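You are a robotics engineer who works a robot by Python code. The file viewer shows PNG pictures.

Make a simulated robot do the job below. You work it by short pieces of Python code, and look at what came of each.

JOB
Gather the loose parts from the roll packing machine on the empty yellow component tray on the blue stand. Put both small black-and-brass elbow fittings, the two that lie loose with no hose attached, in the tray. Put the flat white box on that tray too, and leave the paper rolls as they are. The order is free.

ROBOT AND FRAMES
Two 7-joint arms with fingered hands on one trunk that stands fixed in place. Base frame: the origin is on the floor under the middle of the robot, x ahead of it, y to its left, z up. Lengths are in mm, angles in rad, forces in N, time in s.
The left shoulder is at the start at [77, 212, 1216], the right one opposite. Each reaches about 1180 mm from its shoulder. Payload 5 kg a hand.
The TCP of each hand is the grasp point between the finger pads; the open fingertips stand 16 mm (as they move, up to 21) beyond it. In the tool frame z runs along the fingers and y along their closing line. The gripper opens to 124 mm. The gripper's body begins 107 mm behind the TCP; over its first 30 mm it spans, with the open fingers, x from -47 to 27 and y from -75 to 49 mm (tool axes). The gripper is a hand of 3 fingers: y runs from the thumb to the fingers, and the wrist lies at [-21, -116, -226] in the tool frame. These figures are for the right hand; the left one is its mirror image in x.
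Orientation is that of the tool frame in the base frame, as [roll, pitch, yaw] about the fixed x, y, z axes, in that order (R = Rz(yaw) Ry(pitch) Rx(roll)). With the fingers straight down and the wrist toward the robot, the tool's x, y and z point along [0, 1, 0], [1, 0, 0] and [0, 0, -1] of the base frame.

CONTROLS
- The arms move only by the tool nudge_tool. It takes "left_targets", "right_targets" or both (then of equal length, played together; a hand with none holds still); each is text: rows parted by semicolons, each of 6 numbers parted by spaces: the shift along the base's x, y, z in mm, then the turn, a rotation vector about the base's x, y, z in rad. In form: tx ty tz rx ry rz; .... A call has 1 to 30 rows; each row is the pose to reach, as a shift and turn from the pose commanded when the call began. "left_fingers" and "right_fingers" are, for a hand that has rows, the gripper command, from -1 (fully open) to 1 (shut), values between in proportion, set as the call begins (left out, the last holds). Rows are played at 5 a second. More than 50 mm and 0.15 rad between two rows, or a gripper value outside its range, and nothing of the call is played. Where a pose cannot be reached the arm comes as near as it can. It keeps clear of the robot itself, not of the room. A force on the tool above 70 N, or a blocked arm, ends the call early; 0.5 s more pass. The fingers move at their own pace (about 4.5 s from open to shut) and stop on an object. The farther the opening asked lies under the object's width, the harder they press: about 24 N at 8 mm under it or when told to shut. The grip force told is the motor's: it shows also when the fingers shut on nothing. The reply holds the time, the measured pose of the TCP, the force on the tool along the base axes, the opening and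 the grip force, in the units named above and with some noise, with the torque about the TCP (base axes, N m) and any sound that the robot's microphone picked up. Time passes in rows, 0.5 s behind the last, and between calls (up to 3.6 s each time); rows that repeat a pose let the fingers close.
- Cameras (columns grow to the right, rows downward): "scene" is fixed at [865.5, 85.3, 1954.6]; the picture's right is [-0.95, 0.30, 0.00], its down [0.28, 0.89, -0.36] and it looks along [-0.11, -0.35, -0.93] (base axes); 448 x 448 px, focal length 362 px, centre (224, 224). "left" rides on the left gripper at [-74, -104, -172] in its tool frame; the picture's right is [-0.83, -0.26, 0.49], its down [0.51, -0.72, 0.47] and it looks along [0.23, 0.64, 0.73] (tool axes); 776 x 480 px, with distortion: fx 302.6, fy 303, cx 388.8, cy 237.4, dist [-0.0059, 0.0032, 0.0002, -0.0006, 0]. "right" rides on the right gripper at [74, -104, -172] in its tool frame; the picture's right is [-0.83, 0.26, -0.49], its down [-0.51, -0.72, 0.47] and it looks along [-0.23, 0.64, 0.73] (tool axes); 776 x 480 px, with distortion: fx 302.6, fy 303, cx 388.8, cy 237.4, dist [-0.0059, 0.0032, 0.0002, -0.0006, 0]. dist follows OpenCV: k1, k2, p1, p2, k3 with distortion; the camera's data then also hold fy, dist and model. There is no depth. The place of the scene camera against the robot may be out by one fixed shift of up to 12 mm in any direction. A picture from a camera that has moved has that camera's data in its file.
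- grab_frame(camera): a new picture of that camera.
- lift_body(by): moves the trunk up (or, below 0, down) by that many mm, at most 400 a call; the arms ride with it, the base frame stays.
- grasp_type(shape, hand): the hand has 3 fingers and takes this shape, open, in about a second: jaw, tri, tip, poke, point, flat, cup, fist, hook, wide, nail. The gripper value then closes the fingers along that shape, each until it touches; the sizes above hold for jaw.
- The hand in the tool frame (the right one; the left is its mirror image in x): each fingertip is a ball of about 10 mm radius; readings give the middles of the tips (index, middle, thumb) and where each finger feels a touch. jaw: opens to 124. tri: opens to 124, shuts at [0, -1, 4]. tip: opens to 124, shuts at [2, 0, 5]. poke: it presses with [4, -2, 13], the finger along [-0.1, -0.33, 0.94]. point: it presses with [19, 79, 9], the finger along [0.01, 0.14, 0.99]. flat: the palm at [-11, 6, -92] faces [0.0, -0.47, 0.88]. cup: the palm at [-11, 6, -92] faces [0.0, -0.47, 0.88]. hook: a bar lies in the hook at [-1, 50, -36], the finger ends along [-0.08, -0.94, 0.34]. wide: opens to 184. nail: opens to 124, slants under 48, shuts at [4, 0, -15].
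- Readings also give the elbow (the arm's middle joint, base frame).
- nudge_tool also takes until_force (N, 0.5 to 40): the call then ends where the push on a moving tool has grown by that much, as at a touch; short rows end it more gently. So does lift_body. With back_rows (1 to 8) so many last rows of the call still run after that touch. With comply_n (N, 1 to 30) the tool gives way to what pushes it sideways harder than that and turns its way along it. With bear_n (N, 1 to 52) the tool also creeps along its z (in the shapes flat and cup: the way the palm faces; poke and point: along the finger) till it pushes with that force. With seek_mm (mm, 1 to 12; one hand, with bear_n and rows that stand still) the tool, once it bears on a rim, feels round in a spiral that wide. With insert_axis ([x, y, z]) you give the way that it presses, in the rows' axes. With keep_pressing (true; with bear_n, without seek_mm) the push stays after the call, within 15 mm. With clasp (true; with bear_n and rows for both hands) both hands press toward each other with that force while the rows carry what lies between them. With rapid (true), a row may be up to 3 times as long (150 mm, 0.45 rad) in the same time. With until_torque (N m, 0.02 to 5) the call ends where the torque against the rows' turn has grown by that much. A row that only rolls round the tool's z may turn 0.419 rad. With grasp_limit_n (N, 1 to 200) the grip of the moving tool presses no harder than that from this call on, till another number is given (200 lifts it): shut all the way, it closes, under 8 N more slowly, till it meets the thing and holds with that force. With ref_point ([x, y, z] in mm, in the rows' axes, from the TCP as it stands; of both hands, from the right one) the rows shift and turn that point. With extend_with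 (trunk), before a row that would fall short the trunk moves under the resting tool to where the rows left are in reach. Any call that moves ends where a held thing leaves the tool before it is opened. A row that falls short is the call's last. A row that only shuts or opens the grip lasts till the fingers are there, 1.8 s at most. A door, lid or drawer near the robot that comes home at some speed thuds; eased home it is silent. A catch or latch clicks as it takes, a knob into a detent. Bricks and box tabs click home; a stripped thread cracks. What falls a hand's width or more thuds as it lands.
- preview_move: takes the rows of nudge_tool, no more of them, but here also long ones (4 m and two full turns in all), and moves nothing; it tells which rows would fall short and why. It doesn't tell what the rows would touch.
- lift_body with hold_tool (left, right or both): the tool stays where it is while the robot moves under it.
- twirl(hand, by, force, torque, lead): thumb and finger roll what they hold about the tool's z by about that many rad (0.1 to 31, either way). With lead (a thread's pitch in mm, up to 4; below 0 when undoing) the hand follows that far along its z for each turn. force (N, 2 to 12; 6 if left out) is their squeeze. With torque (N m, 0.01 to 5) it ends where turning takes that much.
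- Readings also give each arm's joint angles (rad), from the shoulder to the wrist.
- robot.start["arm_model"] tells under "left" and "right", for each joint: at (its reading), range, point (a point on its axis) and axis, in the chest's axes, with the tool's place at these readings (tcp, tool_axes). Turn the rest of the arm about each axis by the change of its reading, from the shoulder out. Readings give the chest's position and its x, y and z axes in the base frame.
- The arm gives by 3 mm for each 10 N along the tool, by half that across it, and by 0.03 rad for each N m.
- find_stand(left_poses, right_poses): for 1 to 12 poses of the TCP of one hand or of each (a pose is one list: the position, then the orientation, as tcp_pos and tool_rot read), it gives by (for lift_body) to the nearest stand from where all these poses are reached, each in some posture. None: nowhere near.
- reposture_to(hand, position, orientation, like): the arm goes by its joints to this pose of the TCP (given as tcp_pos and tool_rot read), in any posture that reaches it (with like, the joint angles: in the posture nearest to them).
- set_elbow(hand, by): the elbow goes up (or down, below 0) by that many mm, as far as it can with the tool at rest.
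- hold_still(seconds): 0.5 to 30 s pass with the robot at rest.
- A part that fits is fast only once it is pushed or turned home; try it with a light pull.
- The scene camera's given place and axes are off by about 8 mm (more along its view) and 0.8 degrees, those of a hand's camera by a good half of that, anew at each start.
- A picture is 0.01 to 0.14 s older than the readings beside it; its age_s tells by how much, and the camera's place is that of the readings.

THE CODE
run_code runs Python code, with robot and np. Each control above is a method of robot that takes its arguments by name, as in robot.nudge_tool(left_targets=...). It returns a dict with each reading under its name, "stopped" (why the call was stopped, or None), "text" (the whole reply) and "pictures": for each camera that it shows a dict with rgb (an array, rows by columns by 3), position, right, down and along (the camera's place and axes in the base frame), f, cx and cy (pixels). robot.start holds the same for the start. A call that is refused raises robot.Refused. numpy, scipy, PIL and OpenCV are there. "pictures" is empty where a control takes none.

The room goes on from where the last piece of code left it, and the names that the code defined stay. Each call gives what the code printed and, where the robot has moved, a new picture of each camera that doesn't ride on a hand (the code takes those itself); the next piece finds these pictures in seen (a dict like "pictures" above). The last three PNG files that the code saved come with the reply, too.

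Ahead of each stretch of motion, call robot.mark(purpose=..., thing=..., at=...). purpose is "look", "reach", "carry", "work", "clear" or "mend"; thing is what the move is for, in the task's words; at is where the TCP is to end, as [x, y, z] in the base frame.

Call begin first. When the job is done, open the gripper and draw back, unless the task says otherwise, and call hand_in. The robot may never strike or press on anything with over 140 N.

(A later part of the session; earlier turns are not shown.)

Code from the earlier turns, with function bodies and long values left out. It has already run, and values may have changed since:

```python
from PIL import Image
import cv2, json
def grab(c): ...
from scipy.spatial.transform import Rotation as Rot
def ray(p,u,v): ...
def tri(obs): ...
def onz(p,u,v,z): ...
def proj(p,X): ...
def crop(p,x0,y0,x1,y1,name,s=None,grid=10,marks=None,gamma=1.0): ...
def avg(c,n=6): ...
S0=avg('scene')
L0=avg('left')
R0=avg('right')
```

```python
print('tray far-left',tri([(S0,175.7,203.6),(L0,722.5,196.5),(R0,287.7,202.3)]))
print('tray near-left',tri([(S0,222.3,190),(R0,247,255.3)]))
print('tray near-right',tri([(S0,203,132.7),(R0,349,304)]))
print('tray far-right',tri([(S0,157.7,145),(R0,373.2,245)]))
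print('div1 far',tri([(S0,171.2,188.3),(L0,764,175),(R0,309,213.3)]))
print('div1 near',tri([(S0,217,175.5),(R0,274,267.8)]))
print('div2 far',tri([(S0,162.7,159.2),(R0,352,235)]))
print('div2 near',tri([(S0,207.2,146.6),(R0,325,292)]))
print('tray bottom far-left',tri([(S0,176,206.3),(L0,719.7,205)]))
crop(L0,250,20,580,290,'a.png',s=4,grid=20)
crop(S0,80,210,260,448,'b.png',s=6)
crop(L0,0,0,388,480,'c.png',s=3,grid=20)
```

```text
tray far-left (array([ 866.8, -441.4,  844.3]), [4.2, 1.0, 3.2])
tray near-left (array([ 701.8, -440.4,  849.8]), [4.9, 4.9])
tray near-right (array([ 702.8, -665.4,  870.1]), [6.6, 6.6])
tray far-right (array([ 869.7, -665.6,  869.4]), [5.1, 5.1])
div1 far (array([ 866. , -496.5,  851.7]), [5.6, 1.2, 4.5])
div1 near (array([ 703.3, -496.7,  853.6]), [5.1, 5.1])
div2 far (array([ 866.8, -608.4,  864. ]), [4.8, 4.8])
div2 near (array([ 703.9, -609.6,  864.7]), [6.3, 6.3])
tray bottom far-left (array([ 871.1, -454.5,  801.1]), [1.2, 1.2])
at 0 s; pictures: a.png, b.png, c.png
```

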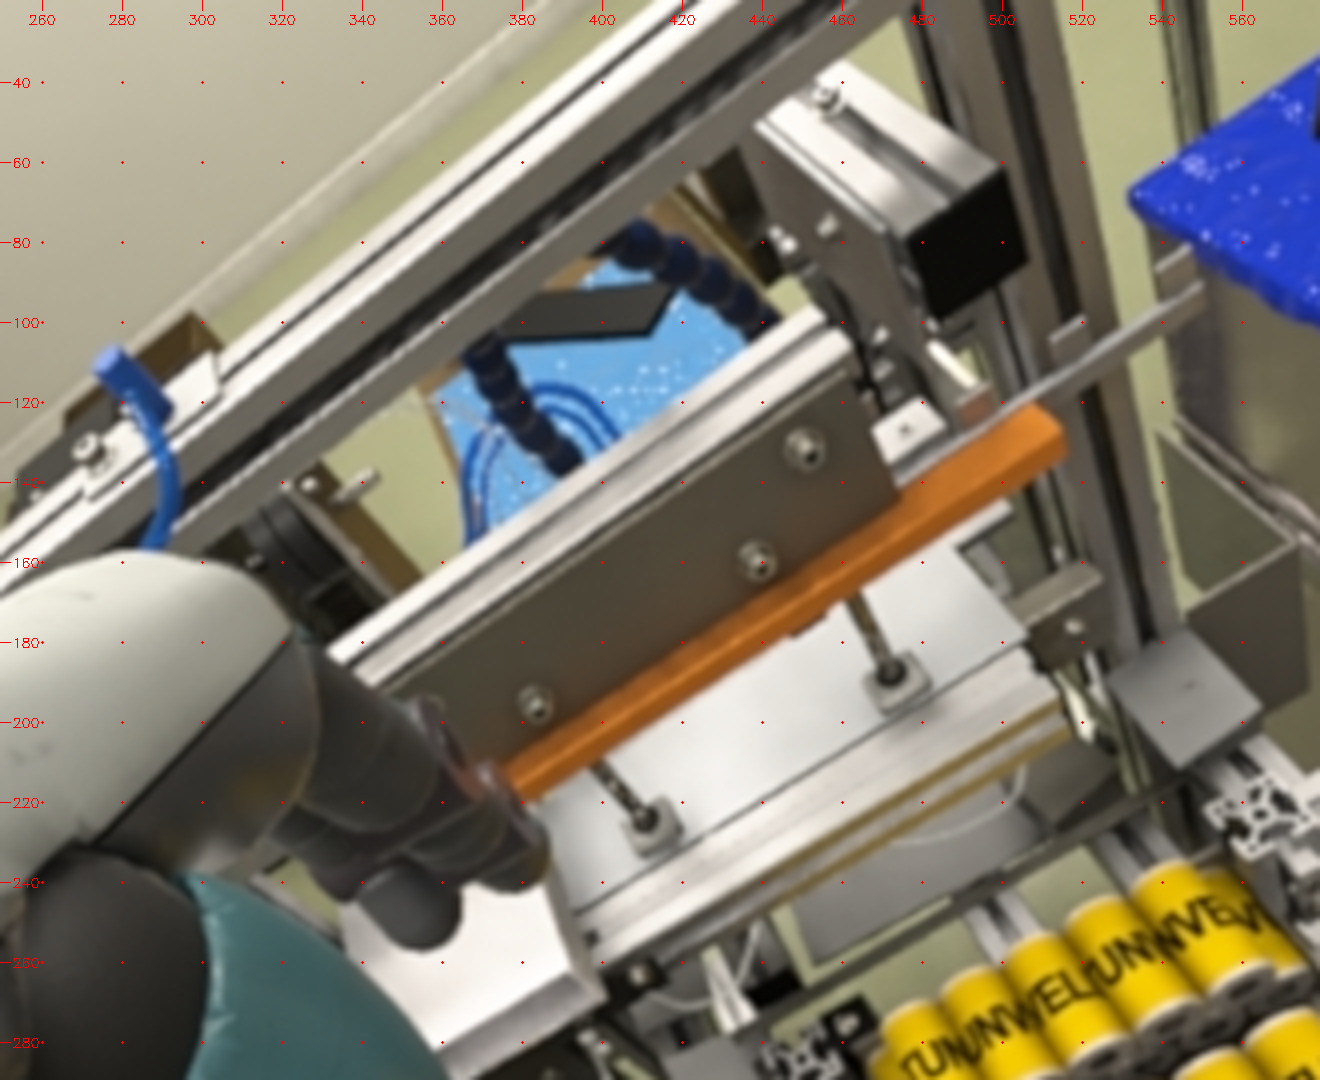

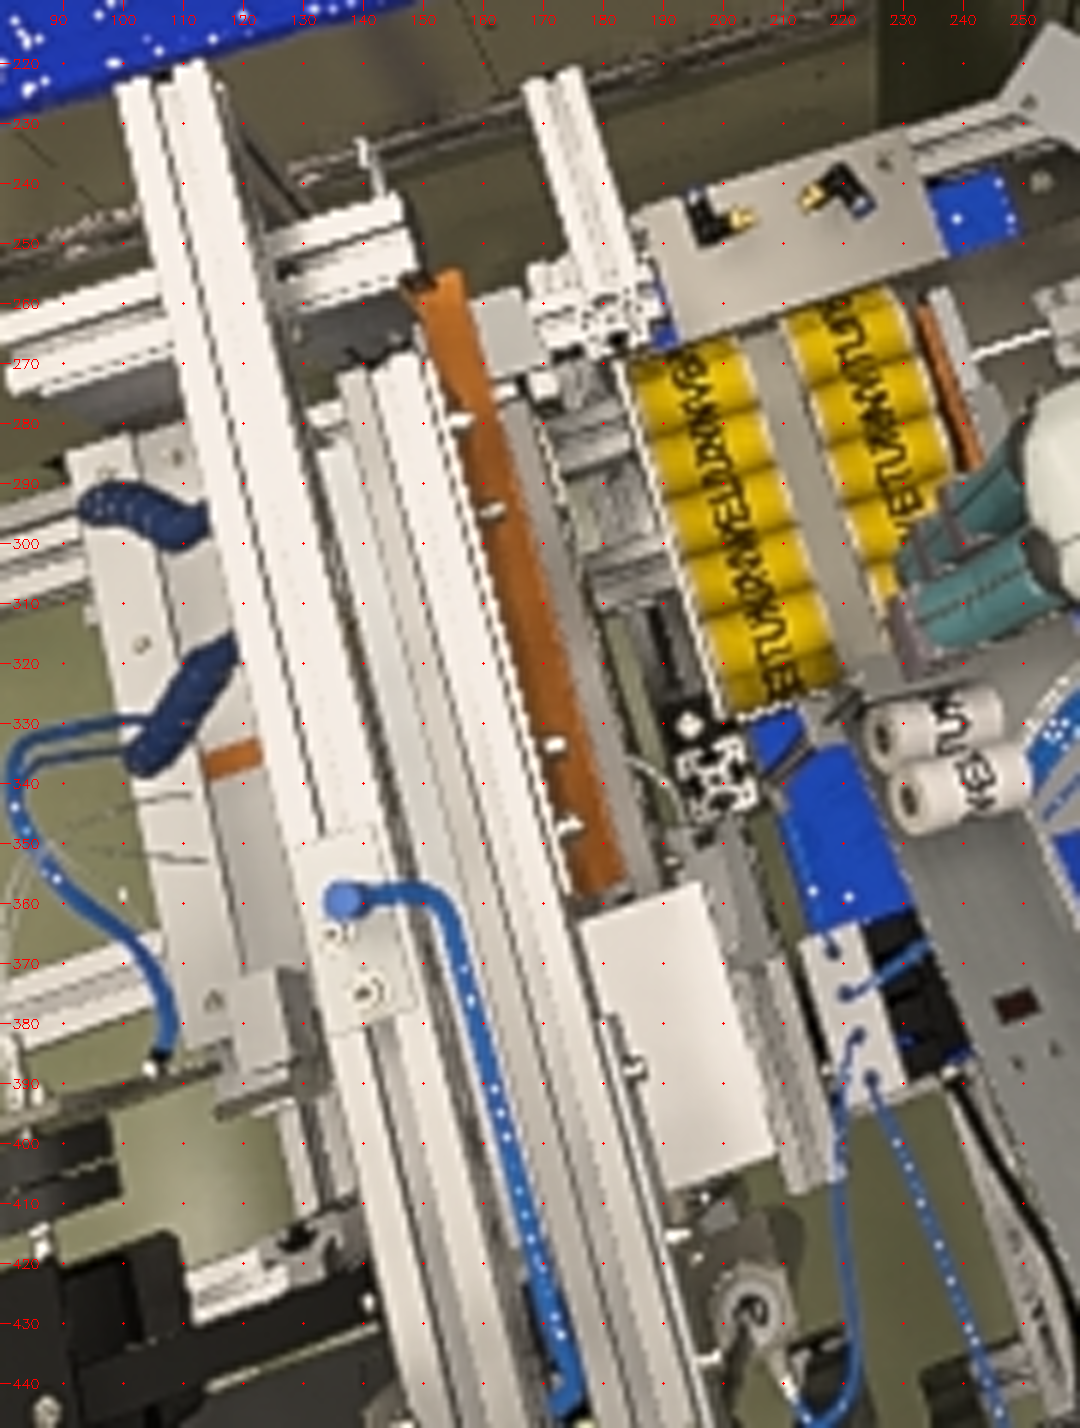

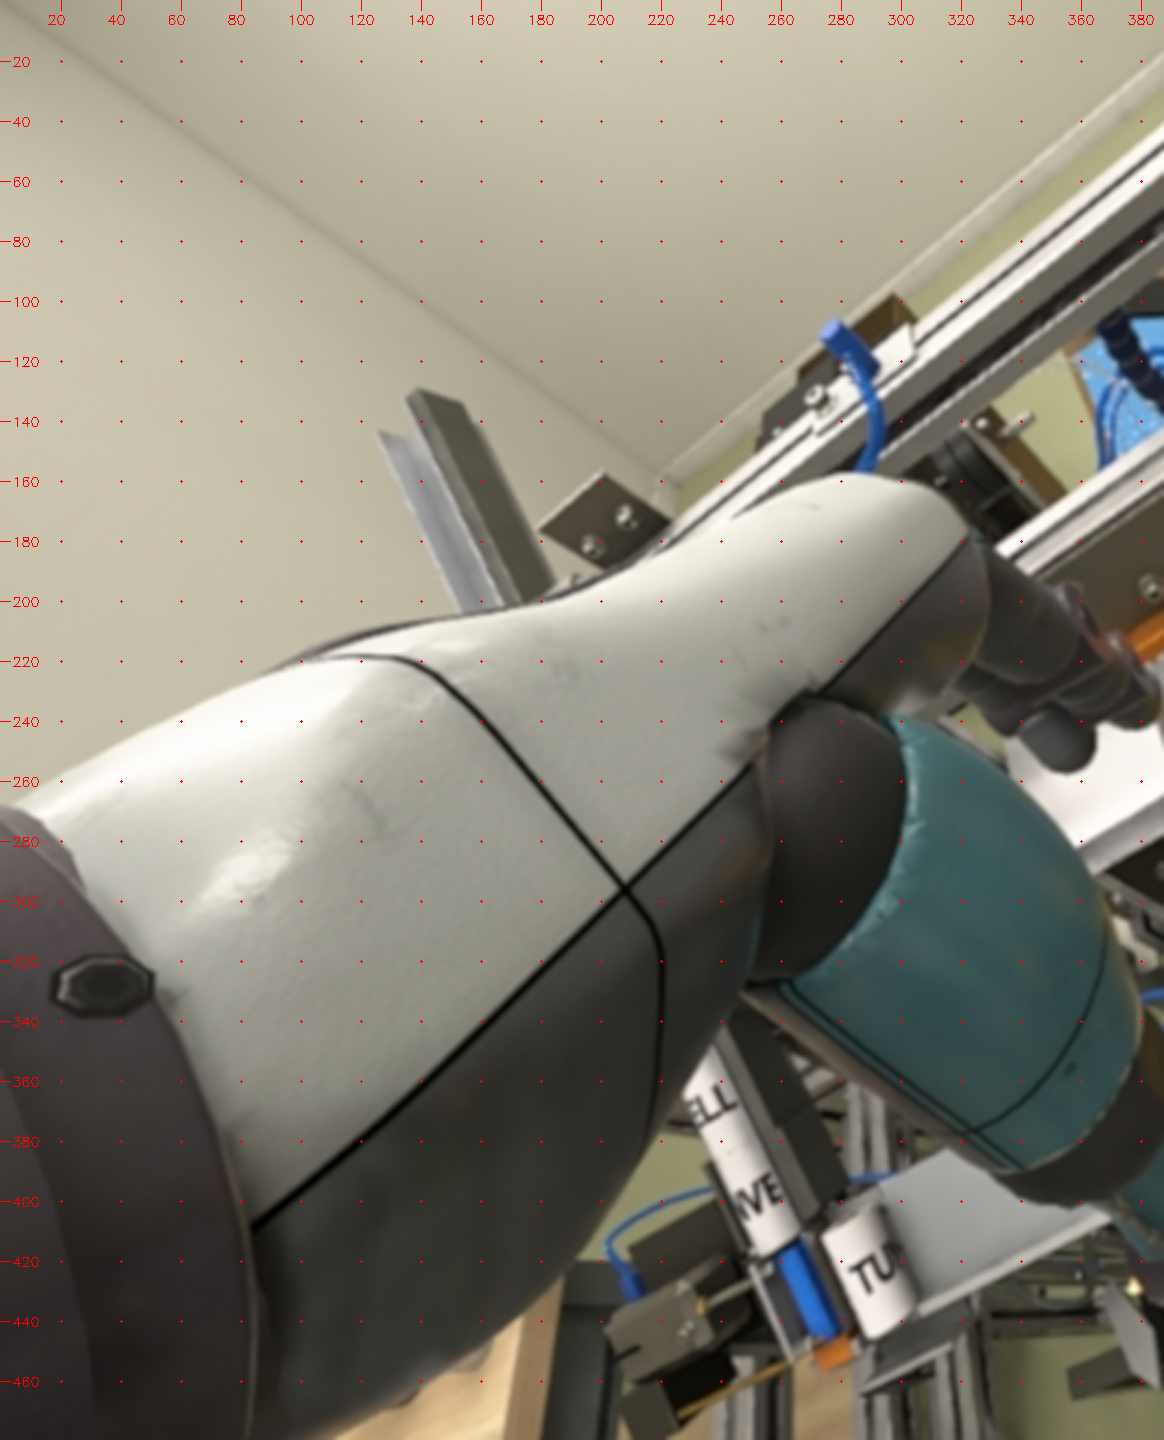

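```python
for n,s,l in [('s1',(156,279.5),(450.5,131)),('s2',(161.5,294.5),(439,159)),('s3',(172,333.5),(383.5,195)),('orange end',(156,254.3),(515,126)),('blue fitting',(136.5,359.5),(277,109)),('plate screw',(141,374.5),(272,131)),
              ('beam2 corner',(149,268),(461,103)),('black cap',(146,241.5),(500,61)),('blackcap2',(149.5,254.5),(475.5,78)),('profile end',(199,339),(448,284)),('bolt',(194.3,330.3),(461,276))]:
    print(n,tri([(S0,*s),(L0,*l)]))
for uv in [(196.3,356.5),(176,363.3),(208.7,401.7),(191,408)]:
    print(onz(S0,*uv,1069))
for uv in [(392,261.5),(385.5,241),(358,282.5),(334,247),(336,258)]:
    print(onz(L0,*uv,1069))
for z in range(1030,1060,5): print(z,proj(L0,[921,49,z]))
```

```text
s1 (array([ 952.9, -117.9, 1191.2]), [2.1, 2.1])
s2 (array([ 952.3,  -90. , 1164.5]), [1.5, 1.5])
s3 (array([ 950.6,   -4.4, 1166.3]), [1.0, 1.0])
orange end (array([ 944.1, -187.3, 1149. ]), [1.5, 1.5])
blue fitting (array([1001.4,   34.5, 1313.2]), [0.5, 0.5])
plate screw (array([1002.7,   58.4, 1297.6]), [0.2, 0.2])
beam2 corner (array([ 959.1, -141.6, 1210.9]), [1.4, 1.4])
black cap (array([ 949.5, -191.4, 1233.2]), [2.2, 2.2])
blackcap2 (array([ 948.8, -162.2, 1233.7]), [1.4, 1.4])
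profile end (array([909.6,   5. , 942.3]), [0.8, 0.8])
bolt (array([916. , -21.3, 933.4]), [0.8, 0.8])
[ 921.    49.4 1069. ]
[ 969.2   49.5 1069. ]
[ 920.5  147.7 1069. ]
[ 961.1  148.  1069. ]
[ 921.    48.9 1069. ]
[ 963.6   47.9 1069. ]
[ 919.3  114.4 1069. ]
[1015.9  144.9 1069. ]
[ 990.   145.2 1069. ]
1030 [[403.46463128 271.36081104]]
1035 [[402.06291411 270.16197805]]
1040 [[400.64014768 268.94514963]]
1045 [[399.19585614 267.7099191 ]]
1050 [[397.72954927 266.45586747]]
1055 [[396.24072192 265.18256304]]
at 0 s; pictures: none, as the robot has not moved
```

```python
def ortho(p,x0,x1,y0,y1,z,s=6,grid=10,marks=None,gamma=1):
    # picture: up = +x, left = +y
    xs=np.arange(x1,x0,-1/s);ys=np.arange(y1,y0,-1/s)
    X,Y=np.meshgrid(xs,ys,indexing='ij')
    Z=z(X,Y) if callable(z) else np.full(X.shape,z)
    Q=np.stack([X,Y,Z],-1)-p['position']
    x=(Q@p['right'])/(Q@p['along']);y=(Q@p['down'])/(Q@p['along'])
    k1,k2,p1,p2,k3=p.get('dist',np.zeros(5));r2=x*x+y*y
    xd=x*(1+k1*r2+k2*r2*r2)+2*p1*x*y+p2*(r2+2*x*x);yd=y*(1+k1*r2+k2*r2*r2)+p1*(r2+2*y*y)+2*p2*x*y
    a=cv2.remap(p['rgb'],(xd*p['f']+p['cx']).astype(np.float32),(yd*p.get('fy',p['f'])+p['cy']).astype(np.float32),cv2.INTER_CUBIC)
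    if gamma!=1: a=(255*(a/255.)**gamma).astype(np.uint8)
    for xx in range(int(np.ceil(x0/grid))*grid,x1,grid):
        r=int((x1-xx)*s);cv2.putText(a,str(xx),(2,r+4),0,0.4,(255,0,0),1)
        for yy in range(int(np.ceil(y0/grid))*grid,y1,grid):
            cv2.circle(a,(int((y1-yy)*s),r),1,(255,0,0),-1)
    for yy in range(int(np.ceil(y0/grid))*grid,y1,grid):
        cv2.putText(a,str(yy),(int((y1-yy)*s)-18,12),0,0.4,(255,0,0),1)
    if marks is not None:
        for m in marks: cv2.drawMarker(a,(int((y1-m[1])*s),int((x1-m[0])*s)),(0,255,0),cv2.MARKER_CROSS,14,1)
    return a
Image.fromarray(np.hstack([ortho(p,720,900,-300,-180,899,s=5) for p in (S0,L0,R0)])).save('a.png')
print('wall top',tri([(L0,572,248),(R0,187,97.5)]))
print('wall edge at z', [onz(L0,646,334,z) for z in (920,930,940)])
print('post top',tri([(S0,180.5,263),(L0,564,222),(R0,200,89)]))
print('beam end',tri([(S0,175.5,220.5),(L0,659,185),(R0,256.5,138.5)]))
print('plate inner corner',onz(R0,125.5,162,891),onz(R0,183,122,891))
print('diamond screw',tri([(S0,251,226.3),(L0,748,360.5),(R0,140,212)]))
print('sensor screw',tri([(S0,276,151.5),(R0,178,294)]))
print('rail end',tri([(S0,280,116),(R0,249,403.5)]))
AM=robot.start['arm_model']
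def fk(hand,q,cp=None,ca=None):
    m=AM[hand]
    cp=np.array(last['chest position'] if cp is None else cp,float); ca=np.array(last['chest axes'] if ca is None else ca,float).T
    R=np.eye(3);t=np.zeros(3);pts=[];axs=[]
    for i in range(7):
        p=np.array(m['point'][i]);a=np.array(m['axis'][i]);a=a/np.linalg.norm(a)
        pts.append(cp+ca@(R@p+t));axs.append(ca@R@a)
        Ri=Rot.from_rotvec(a*(q[i]-m['at'][i])).as_matrix()
        t=R@(p-Ri@p)+t;R=R@Ri
    return cp+ca@(R@np.array(m['tcp'])+t), ca@R@np.array(m['tool_axes']).T, np.array(pts),np.array(axs)
last=robot.start
for h in ('left','right'):
    p,R,pts,axs=fk(h,last[h+'_joint angles']);print(h,p.round(1),R.round(3),pts.round(0),sep='\n')
```

```text
wall top (array([ 863.6, -193.6,  956.1]), [7.3, 7.3])
wall edge at z [array([ 722.5, -197.5,  920. ]), array([ 721.1, -195. ,  930. ]), array([ 719.7, -192.6,  940. ])]
post top (array([ 898.8, -203.5,  966.9]), [3.9, 3.5, 2.1])
beam end (array([ 880.5, -335.3,  956.8]), [4.0, 0.3, 3.8])
plate inner corner [ 726.1 -189.3  891. ] [ 870.  -188.2  891. ]
diamond screw (array([ 660.6, -271. ,  893.9]), [4.9, 1.6, 5.0])
sensor screw (array([ 535.1, -428.6, 1027.6]), [6.7, 6.7])
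rail end (array([ 466.4, -563.5,  999.2]), [7.6, 7.6])
left
[ 7.5330e+02 -4.0000e-01  1.2588e+03]
[[ 0.  1. -0.]
 [ 1. -0. -0.]
 [-0. -0. -1.]]
[[  77.  127. 1215.]
 [  77.  211. 1215.]
 [ 205.  274. 1227.]
 [ 518.  391. 1273.]
 [ 579.  280. 1344.]
 [ 638.   21. 1484.]
 [ 671.   21. 1440.]]
right
[ 519.8 -589.2 1263.9]
[[ 0.001  1.     0.001]
 [ 1.    -0.001  0.001]
 [ 0.001  0.001 -1.   ]]
[[  77. -129. 1215.]
 [  77. -212. 1215.]
 [  32. -330. 1285.]
 [ -38. -612. 1455.]
 [ 105. -632. 1479.]
 [ 404. -611. 1489.]
 [ 437. -611. 1445.]]
at 0 s; pictures: a.png
```

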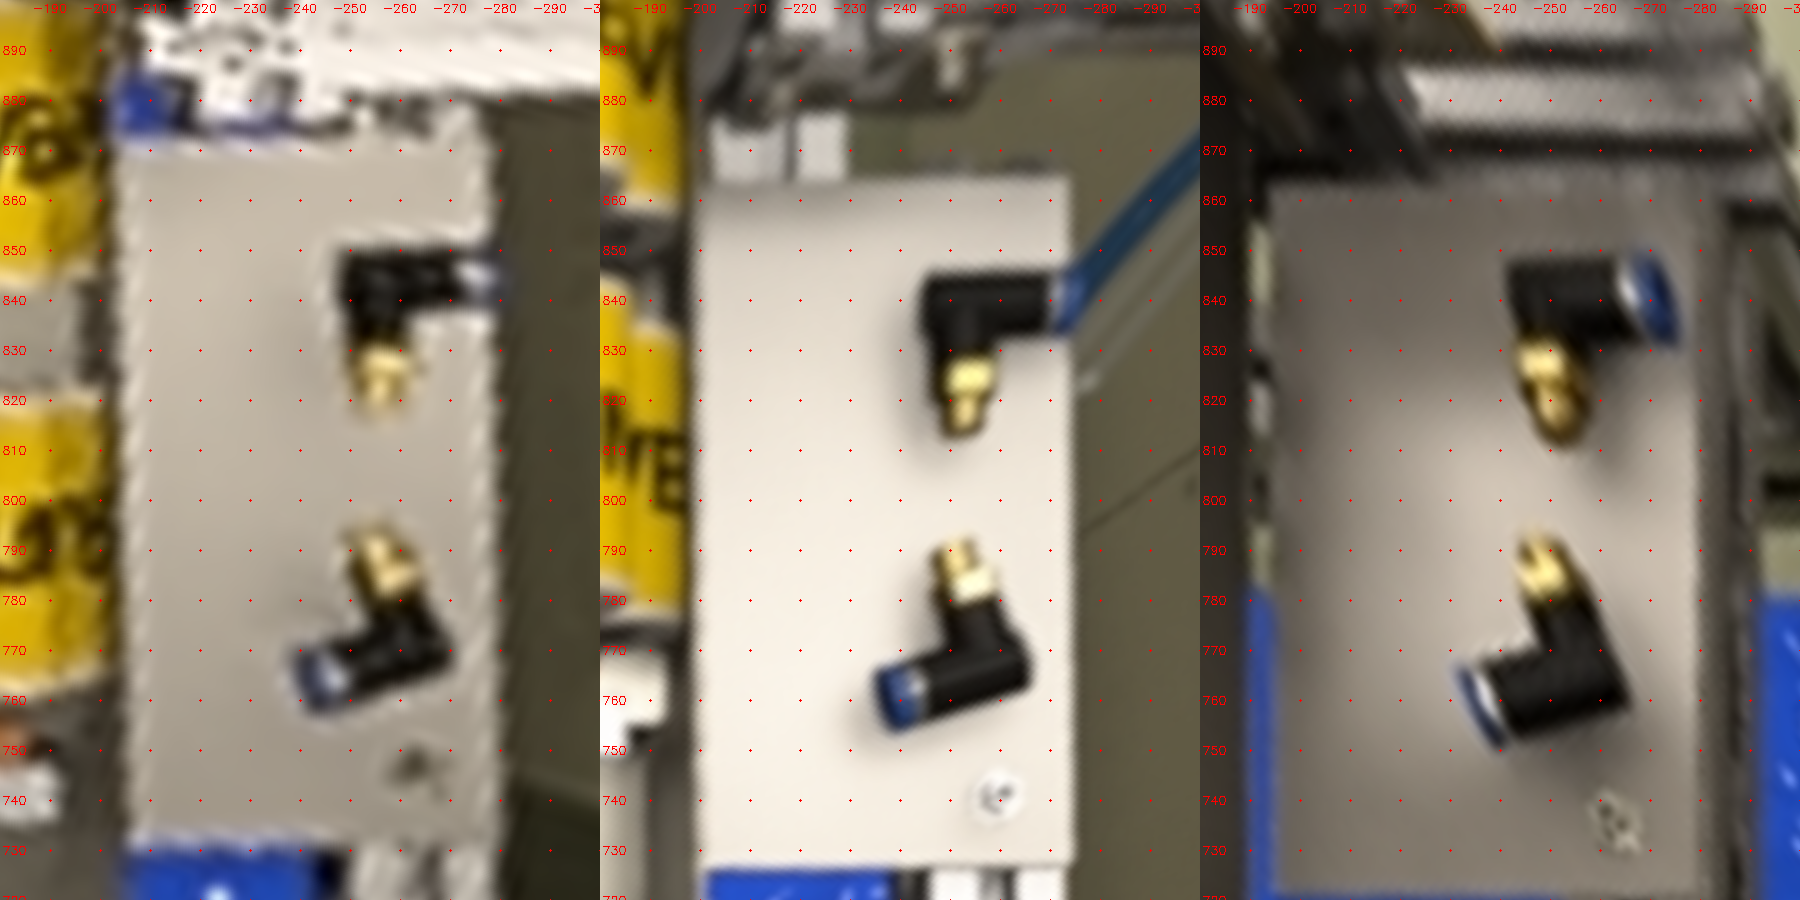

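```python
def pose(h,r=None):
    r=last if r is None else r
    return np.array(r[h+'_tcp_pos'],float),Rot.from_euler('xyz',r[h+'_tool_rot']).as_matrix()
def tips(h,r=None):
    r=last if r is None else r
    p,R=pose(h,r);return p+np.array(r[h+'_fingertips'])@R.T
print(proj(R0,tips('right')),proj(S0,tips('right')),proj(L0,tips('left')),proj(S0,tips('left')))
crop(R0,310,150,470,470,'a.png',s=4,marks=proj(R0,tips('right')),gamma=.7)
crop(S0,220,0,330,80,'b.png',marks=proj(S0,tips('right')),gamma=.7)
crop(S0,95,90,235,215,'c.png',gamma=.5)
```

```text
[[404.12596641 225.62539429]
 [427.7591473  240.45066878]
 [358.79181318 416.68892727]] [[249.12275536  58.19716957]
 [245.37931014  51.29702554]
 [301.29409412  42.07870203]] [[370.14843388 224.45389067]
 [347.44246384 240.04116773]
 [413.34110557 412.03204547]] [[229.41047027 308.1943481 ]
 [233.50572694 321.12630442]
 [301.39543404 289.57425289]]
at 0 s; pictures: a.png, b.png, c.png
```

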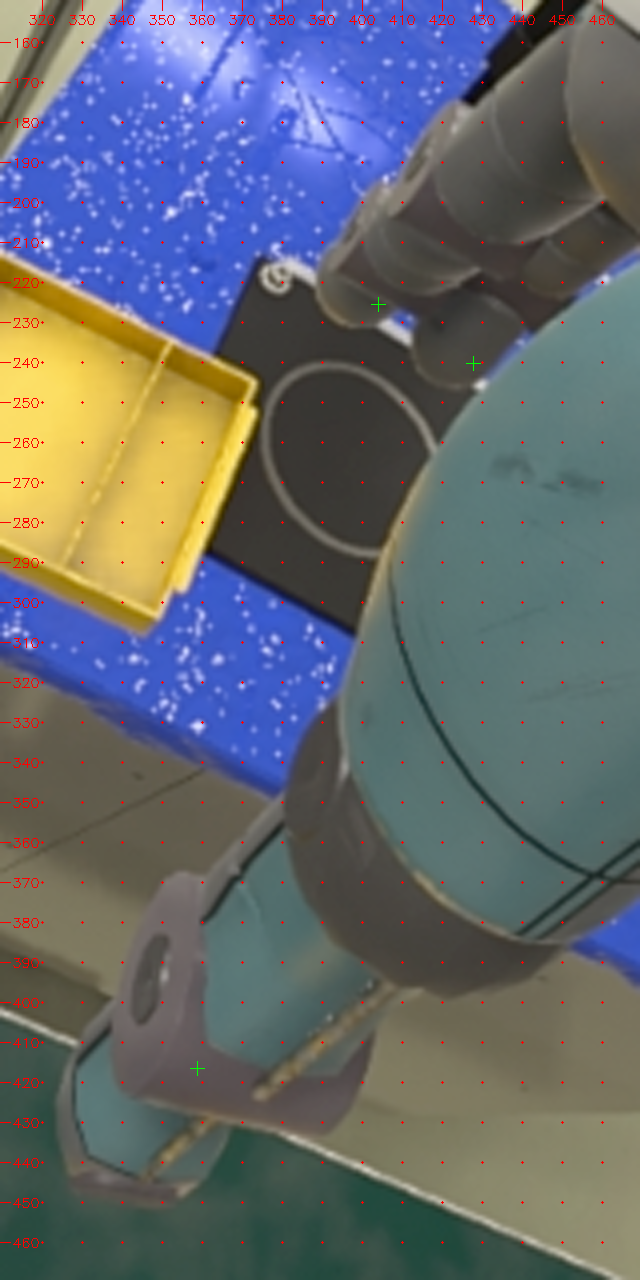

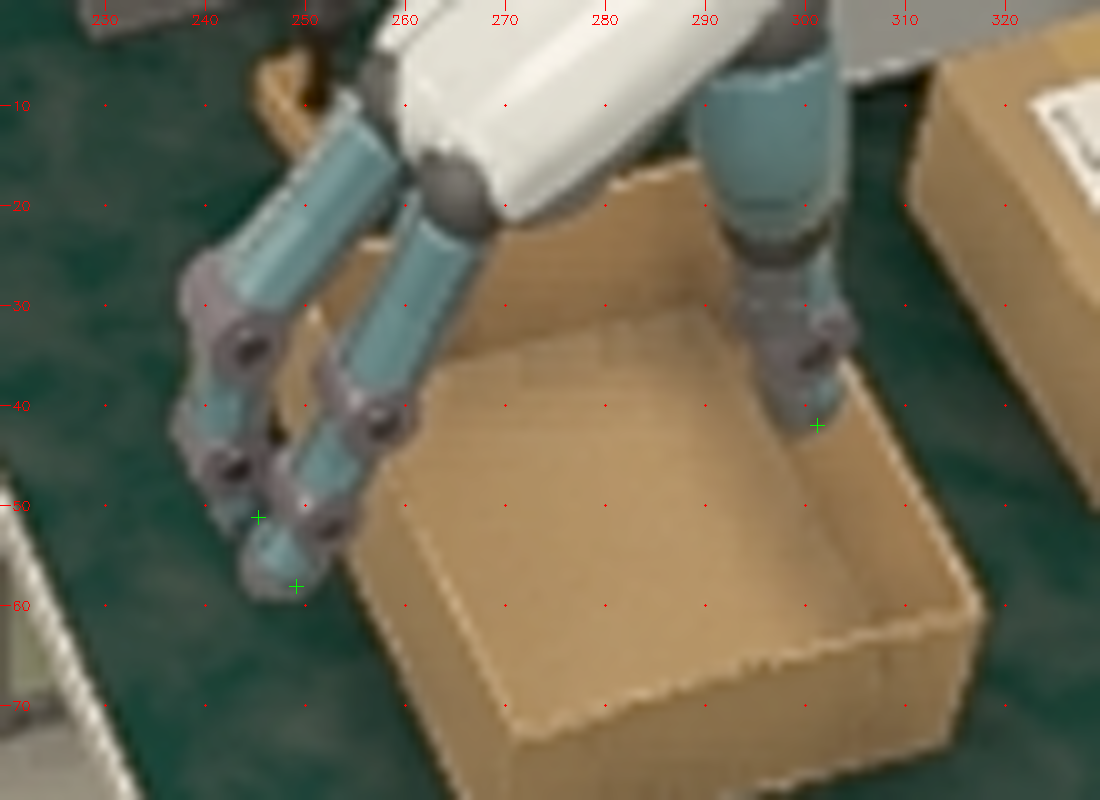

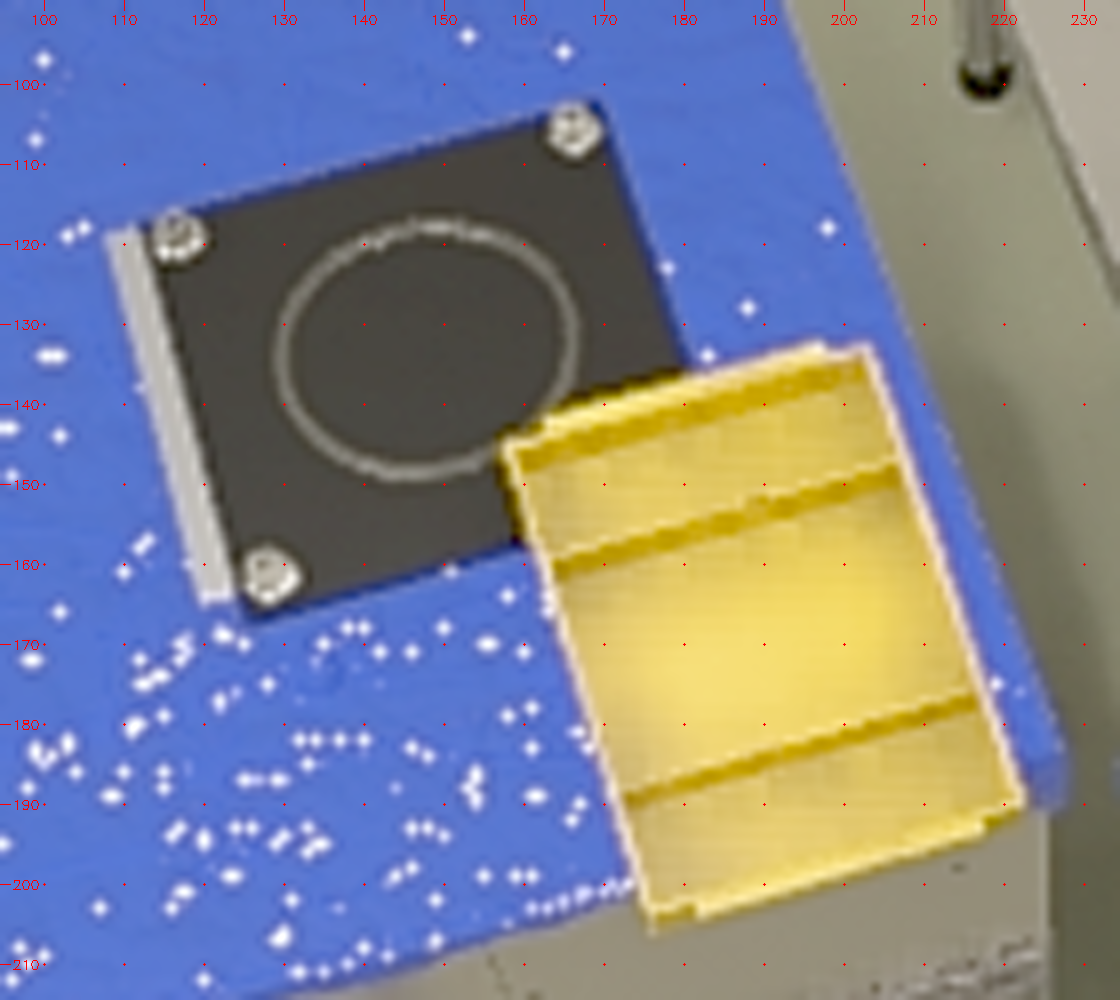

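```python
print('bolt',tri([(S0,128.3,161.3),(R0,378.7,219)]))
print('stand corner',tri([(S0,227.5,183),(R0,249.5,283)]))
print('stand corner2',tri([(S0,166.3,21),(R0,543,425)]))
print('stand corner3',tri([(L0,531.5,68),(R0,372,104)]))
print('green table corner',tri([(S0,314,190.5),(R0,0,429)]))
print('roll white',tri([(S0,231,343),(L0,440,328)]))
def Rdown(yaw,pitch=0):
    R0_=np.array([[0,1,0],[1,0,0],[0,0,-1.]])
    return Rot.from_euler('y',-np.radians(pitch)).as_matrix()@Rot.from_euler('z',np.radians(yaw)).as_matrix()@R0_
def eul(R): return Rot.from_matrix(R).as_euler('xyz')
def rowtxt(h,poses,base=None):
    p0,R0_=pose(h) if base is None else base
    return '; '.join(' '.join('%.2f'%v for v in (np.array(p)-p0))+' '+' '.join('%.5f'%v for v in Rot.from_matrix(R@R0_.T).as_rotvec()) for p,R in poses)
seq=[([755,-250,1000],Rdown(17)),([762,-244,890],Rdown(17)),([762,-244,960],Rdown(17)),([785,-470,900],Rdown(0)),([785,-470,830],Rdown(0)),([785,-470,950],Rdown(0)),([824,-253,1000],Rdown(90)),([824,-253,890],Rdown(90)),([824,-253,1000],Rdown(90)),([785,-637,930],Rdown(0)),([785,-637,850],Rdown(0)),([785,-400,1150],Rdown(60,20)),([840,98,1150],Rdown(90,45)),([955,98,1057],Rdown(90,45)),([800,98,1150],Rdown(90,45)),([750,-553,1100],Rdown(90,45)),([750,-553,860],Rdown(90,45))]
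for a,b in ((0,11),(11,17)):
    try: print(robot.preview_move(right_targets=rowtxt('right',seq[a:b]))['text'])
    except robot.Refused as e: print(e)
```

```text
bolt (array([ 987.2, -660.2,  831. ]), [2.6, 2.6])
stand corner (array([ 669.5, -473.5,  818.8]), [8.1, 8.1])
stand corner2 (array([  686.8, -1317.1,   801.6]), [5.5, 5.5])
stand corner3 (array([1462. , -468.2,  820.1]), [5.5, 5.5])
green table corner (array([ 384.5, -342.5,  847.1]), [23.4, 23.4])
roll white (array([832.2,  41.5, 973.2]), [0.8, 0.8])
every row is in reach
right fingertips at the last pose, as now bent (base frame): [[856.0, -629.0, 846.0], [857.0, -654.0, 845.0], [713.0, -638.0, 848.0]]
right hand would fall short: row 2, 3, 4, 5 (row 2: the arm would meet the other arm; short by 64.0 mm and 0.087 rad; another posture of the arm reaches the last pose; with extend_with the robot looks for a place from which the rows are in reach)
right fingertips at the last pose, as now bent (base frame): [[747.0, -483.0, 851.0], [765.0, -482.0, 868.0], [752.0, -626.0, 859.0]]
at 0 s; pictures: scene
```

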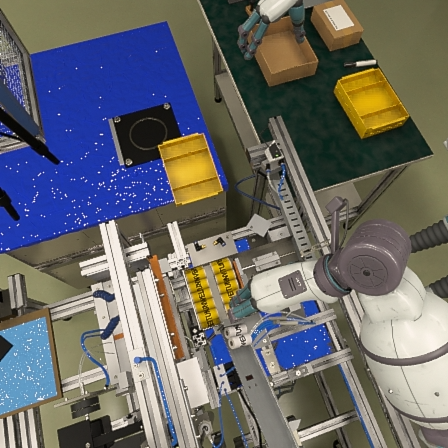

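```python
crop(S0,230,105,330,215,'a.png')
crop(R0,120,240,290,420,'b.png')
crop(S0,225,185,448,448,'c.png',s=5)
```

```text
at 0 s; pictures: a.png, b.png, c.png
```

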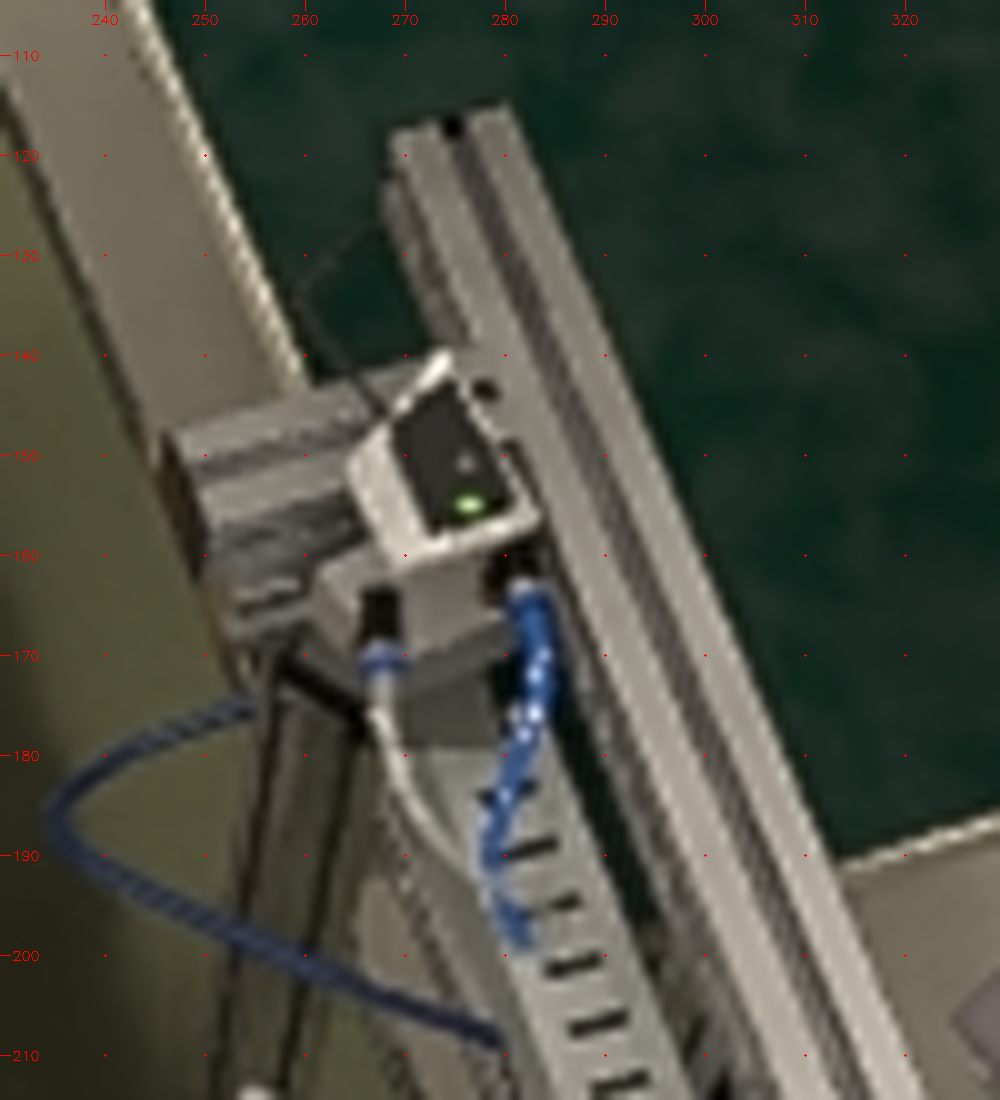

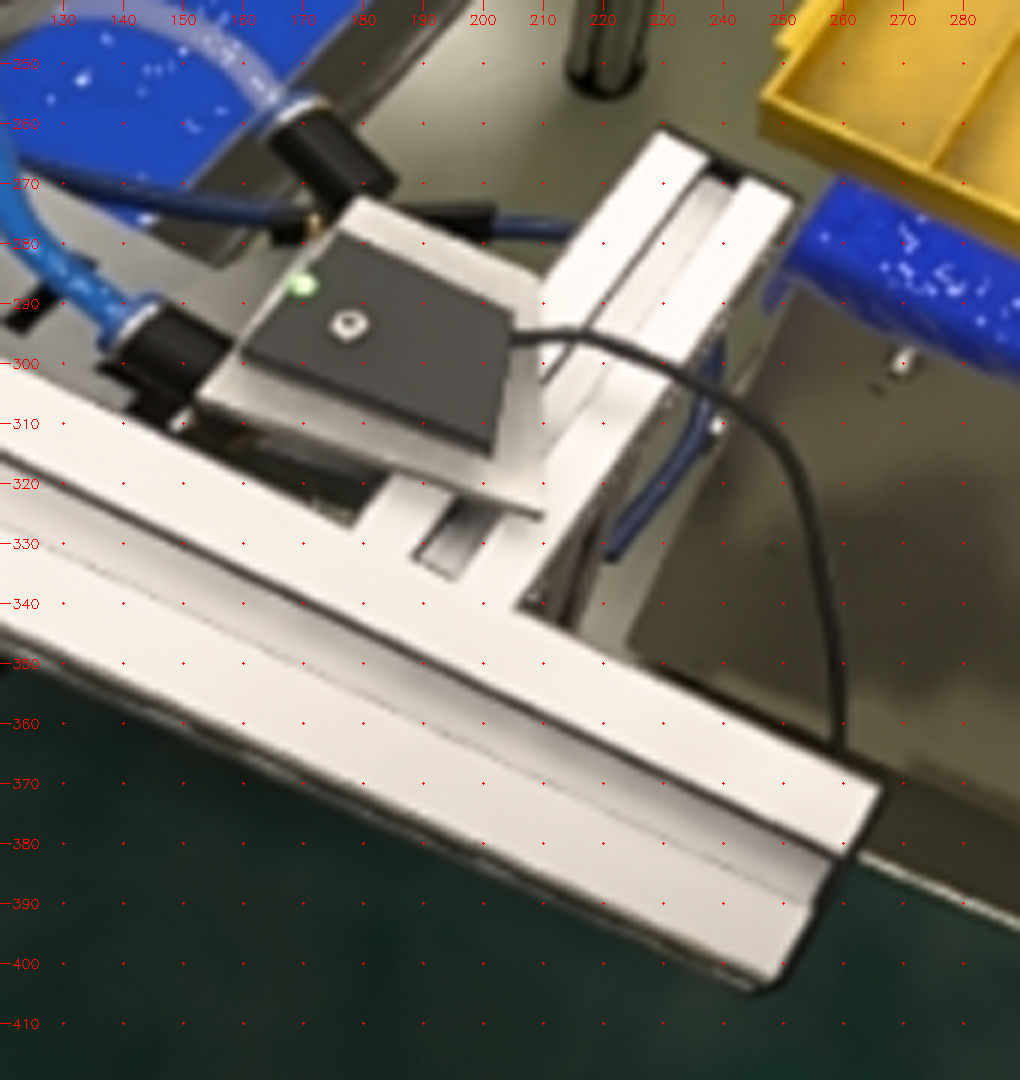

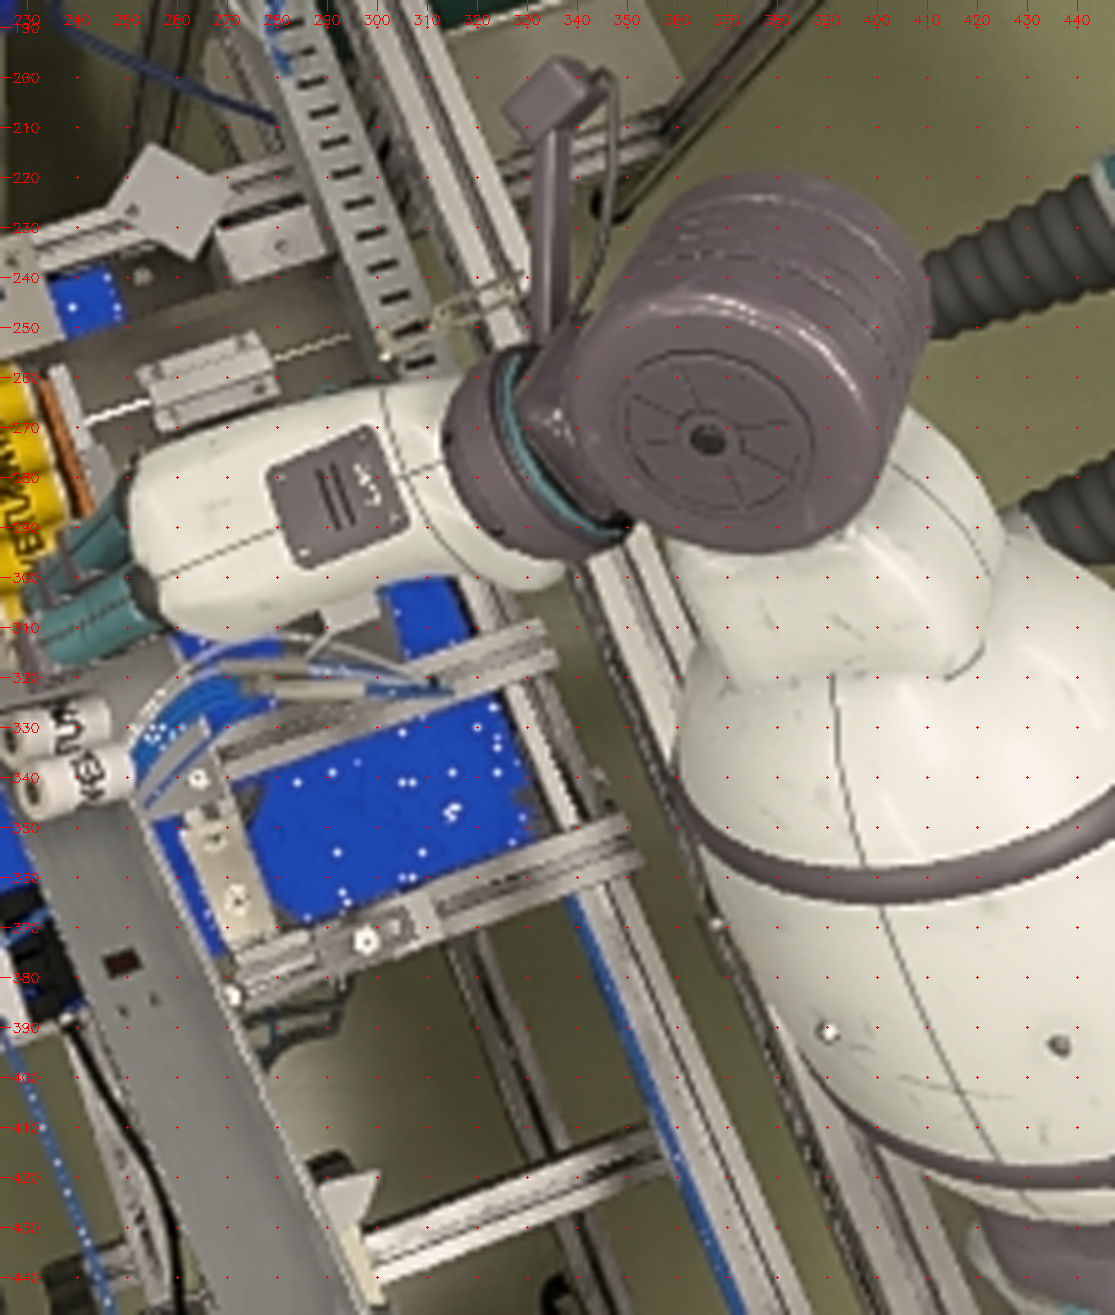

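```python
from scipy.optimize import least_squares
V={'S0':('scene',S0),'L0':('left',L0),'R0':('right',R0)}
OBS={
'screw':{'S0':(226.8,236.7),'L0':(680.5,304.3),'R0':(171.5,179.3)},
'pcorner':{'S0':(229.7,230.8),'L0':(701,308.5),'R0':(175.5,190)},
'pcorner2':{'L0':(621,233.7),'R0':(227,145.5)},
'hexA':{'S0':(215,242),'L0':(650.5,281.5),'R0':(183.3,160)},
'blueA':{'S0':(223.5,244.3),'L0':(652.3,300),'R0':(166.5,163.7)},
'hexB':{'S0':(202.6,246.2),'L0':(628,259.5),'R0':(197.3,149.3)},
'blueB':{'S0':(195,241.3),'L0':(633.5,245.5),'R0':(213,150.3)},
'tFL':{'S0':(175.7,203.6),'L0':(722.5,196.5),'R0':(287.7,202.3)},
'tNL':{'S0':(222.3,190),'R0':(247,255.3)},
'tNR':{'S0':(203,132.7),'R0':(349,304)},
'tFR':{'S0':(157.7,145),'R0':(373.2,245)},
'd1F':{'S0':(171.2,188.3),'L0':(764,175),'R0':(309,213.3)},
'd1N':{'S0':(217,175.5),'R0':(274,267.8)},
'd2F':{'S0':(162.7,159.2),'R0':(352,235)},
'd2N':{'S0':(207.2,146.6),'R0':(325,292)},
'dscrew':{'S0':(251,226.3),'L0':(748,360.5),'R0':(140,212)},
'sens':{'S0':(276.2,150.8),'R0':(177.6,293.4)},
'led':{'S0':(276.5,154.8),'R0':(169.7,287)},
'railN':{'S0':(280.3,114.8),'R0':(248,403.5)},
'railF':{'S0':(268.3,117.8),'R0':(266.5,370.7)},
'prof1':{'S0':(246.7,147.7),'R0':(252,273.3)},
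'prof2':{'S0':(250,157),'R0':(229.7,260.8)},
'bolt':{'S0':(128.3,161.3),'R0':(378.7,219)},
'boxNR':{'S0':(196.3,356.5),'L0':(392,261.5)},
's1':{'S0':(156,279.5),'L0':(450.5,131)},'s2':{'S0':(161.5,294.5),'L0':(439,159)},'s3':{'S0':(172,333.5),'L0':(383.5,195)},
'pscrew':{'S0':(141,374.5),'L0':(272,131)},
'post':{'S0':(180.5,263),'L0':(564,222),'R0':(200,89)},
'bolt2':{'S0':(194.3,330.3),'L0':(461,276)},
'stand3':{'L0':(531.5,68),'R0':(372,104)},
'stand2':{'S0':(166.3,21),'R0':(543,425)},
}
CAL={c:np.zeros(6) for c in ('scene','left','right')}
def corr(p,e):
    q=dict(p);M=np.array([p['right'],p['down'],p['along']]).T
    U,_,Vt=np.linalg.svd(M);M=U@Vt
    q['position']=np.array(p['position'])+M@e[:3];M=M@Rot.from_rotvec(e[3:]).as_matrix()
    q['right'],q['down'],q['along']=M.T
    return q
def cam(n): return corr(V[n][1],CAL[V[n][0]])
KNOWN=[] # (name, axis, value, sigma)
def BA(show=True):
    names=list(OBS);X0=np.array([tri([(cam(v),*uv) for v,uv in OBS[n].items()])[0] for n in names])
    sig={'scene':np.r_[5,5,9,[np.radians(.5)]*3],'left':np.r_[3,3,4,[np.radians(.3)]*3],'right':np.r_[3,3,4,[np.radians(.3)]*3]}
    idx={v:[i for i,n in enumerate(names) if v in OBS[n]] for v in V}
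    uvs={v:np.array([OBS[names[i]][v] for i in idx[v]]) for v in V}
    def f(x):
        E=dict(zip(CAL,x[:18].reshape(3,6)));X=x[18:].reshape(-1,3);r=[E[c]/sig[c] for c in E]
        for v in V:
            if idx[v]: r.append(((proj(corr(V[v][1],E[V[v][0]]),X[idx[v]])-uvs[v])/0.5).ravel())
        r.append([(X[names.index(n)][a]-val)/s for n,a,val,s in KNOWN])
        return np.concatenate(r)
    s=least_squares(f,np.r_[np.concatenate(list(CAL.values())),X0.ravel()],loss='soft_l1',f_scale=2,x_scale='jac')
    for c,e in zip(CAL,s.x[:18].reshape(3,6)): CAL[c]=e;print(c,e[:3].round(1),np.degrees(e[3:]).round(2))
    sd=np.sqrt(np.diag(np.linalg.inv(s.jac.T@s.jac)))[18:].reshape(-1,3)
    PT=dict(zip(names,s.x[18:].reshape(-1,3)))
    for i,n in enumerate(names):
        if show is True or n in show: print(n,PT[n].round(1),sd[i].round(1),{v:float(np.linalg.norm(proj(cam(v),PT[n])[0]-uv).round(1)) for v,uv in OBS[n].items()})
    return PT
PT=BA()
```

```text
scene [1.6 1.5 3.9] [-0.13  0.17  0.68]
left [-1.8  0.9 -5.4] [ 0.23 -0.08  0.38]
right [1.3 0.1 7.6] [-0.19 -0.02 -0.62]
screw [ 741.2 -264.4  883. ] [4.  3.1 6.1] {'S0': 0.4, 'L0': 0.4, 'R0': 0.4}
pcorner [ 727.7 -280.7  878.9] [4.  3.1 6.1] {'S0': 0.3, 'L0': 0.1, 'R0': 0.1}
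pcorner2 [ 872.4 -281.3  882.9] [5.  3.4 6.7] {'L0': 1.8, 'R0': 1.9}
hexA [ 782.4 -255.6  892.4] [4.2 3.1 6.1] {'S0': 0.2, 'L0': 0.3, 'R0': 0.3}
blueA [ 760.  -240.7  888.6] [4.1 3.1 6.1] {'S0': 0.2, 'L0': 0.2, 'R0': 0.1}
hexB [ 823.9 -255.1  890.7] [4.4 3.2 6.3] {'S0': 0.3, 'L0': 0.7, 'R0': 0.6}
blueB [ 840.  -275.9  891.9] [4.5 3.2 6.2] {'S0': 0.4, 'L0': 0.0, 'R0': 0.2}
tFL [ 864.5 -443.7  838.9] [4.9 3.7 6.8] {'S0': 0.4, 'L0': 0.3, 'R0': 0.2}
tNL [ 699.7 -442.4  841.5] [4.2 3.5 6.9] {'S0': 0.3, 'R0': 0.2}
tNR [ 698.2 -663.6  870.6] [4.5 4.6 7.2] {'S0': 0.0, 'R0': 0.0}
tFR [ 863.1 -663.8  870.3] [5.2 4.8 7.1] {'S0': 0.2, 'R0': 0.2}
d1F [ 862.1 -498.   848.6] [4.9 3.9 6.8] {'S0': 0.2, 'L0': 0.2, 'R0': 0.4}
d1N [ 700.7 -498.4  847.3] [4.3 3.7 7. ] {'S0': 0.4, 'R0': 0.2}
d2F [ 861.2 -608.1  863. ] [5.1 4.4 7. ] {'S0': 0.1, 'R0': 0.1}
d2N [ 700.  -609.3  862.7] [4.4 4.3 7.1] {'S0': 0.1, 'R0': 0.0}
dscrew [ 658.6 -272.3  882.4] [3.8 3.1 6. ] {'S0': 0.1, 'L0': 0.1, 'R0': 0.1}
sens [ 532.5 -429.1 1021.6] [3.4 3.1 5.4] {'S0': 0.1, 'R0': 0.0}
led [ 535.8 -417.3 1019. ] [3.4 3.1 5.4] {'S0': 0.1, 'R0': 0.0}
railN [ 463.1 -563.   997.5] [3.6 3.6 6.5] {'S0': 0.1, 'R0': 0.0}
railF [ 502.5 -564.5  996. ] [3.6 3.6 6.3] {'S0': 0.4, 'R0': 0.1}
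prof1 [ 606.1 -482.1  996.7] [3.7 3.2 5.6] {'S0': 0.1, 'R0': 0.1}
prof2 [ 607.4 -448.   996.1] [3.6 3.1 5.5] {'S0': 0.1, 'R0': 0.0}
bolt [ 979.9 -659.3  831.8] [6.  5.1 7.5] {'S0': 0.3, 'R0': 0.2}
boxNR [ 920.7   50.5 1072.2] [4.8 3.9 5.4] {'S0': 0.2, 'L0': 0.2}
s1 [ 949.7 -116.3 1195.5] [4.6 3.  4.3] {'S0': 0.4, 'L0': 0.2}
s2 [ 949.6  -88.6 1168.8] [4.7 3.1 4.5] {'S0': 0.1, 'L0': 0.0}
s3 [ 948.9   -3.3 1170.6] [4.7 3.4 4.5] {'S0': 0.2, 'L0': 0.1}
pscrew [1000.5   58.1 1303.3] [4.9 3.7 3.9] {'S0': 0.2, 'L0': 0.2}
post [ 898.7 -205.4  958.3] [4.7 3.1 5.8] {'S0': 0.3, 'L0': 0.2, 'R0': 0.1}
bolt2 [915.1 -19.3 936.1] [5.  3.7 6.9] {'S0': 0.2, 'L0': 0.1}
stand3 [1459.6 -470.6  817.1] [12.   5.2  9.4] {'L0': 0.1, 'R0': 0.1}
stand2 [  676.9 -1269.7   836.6] [ 5.9 12.  10.1] {'S0': 0.1, 'R0': 0.1}
at 0 s; pictures: none, as the robot has not moved
```

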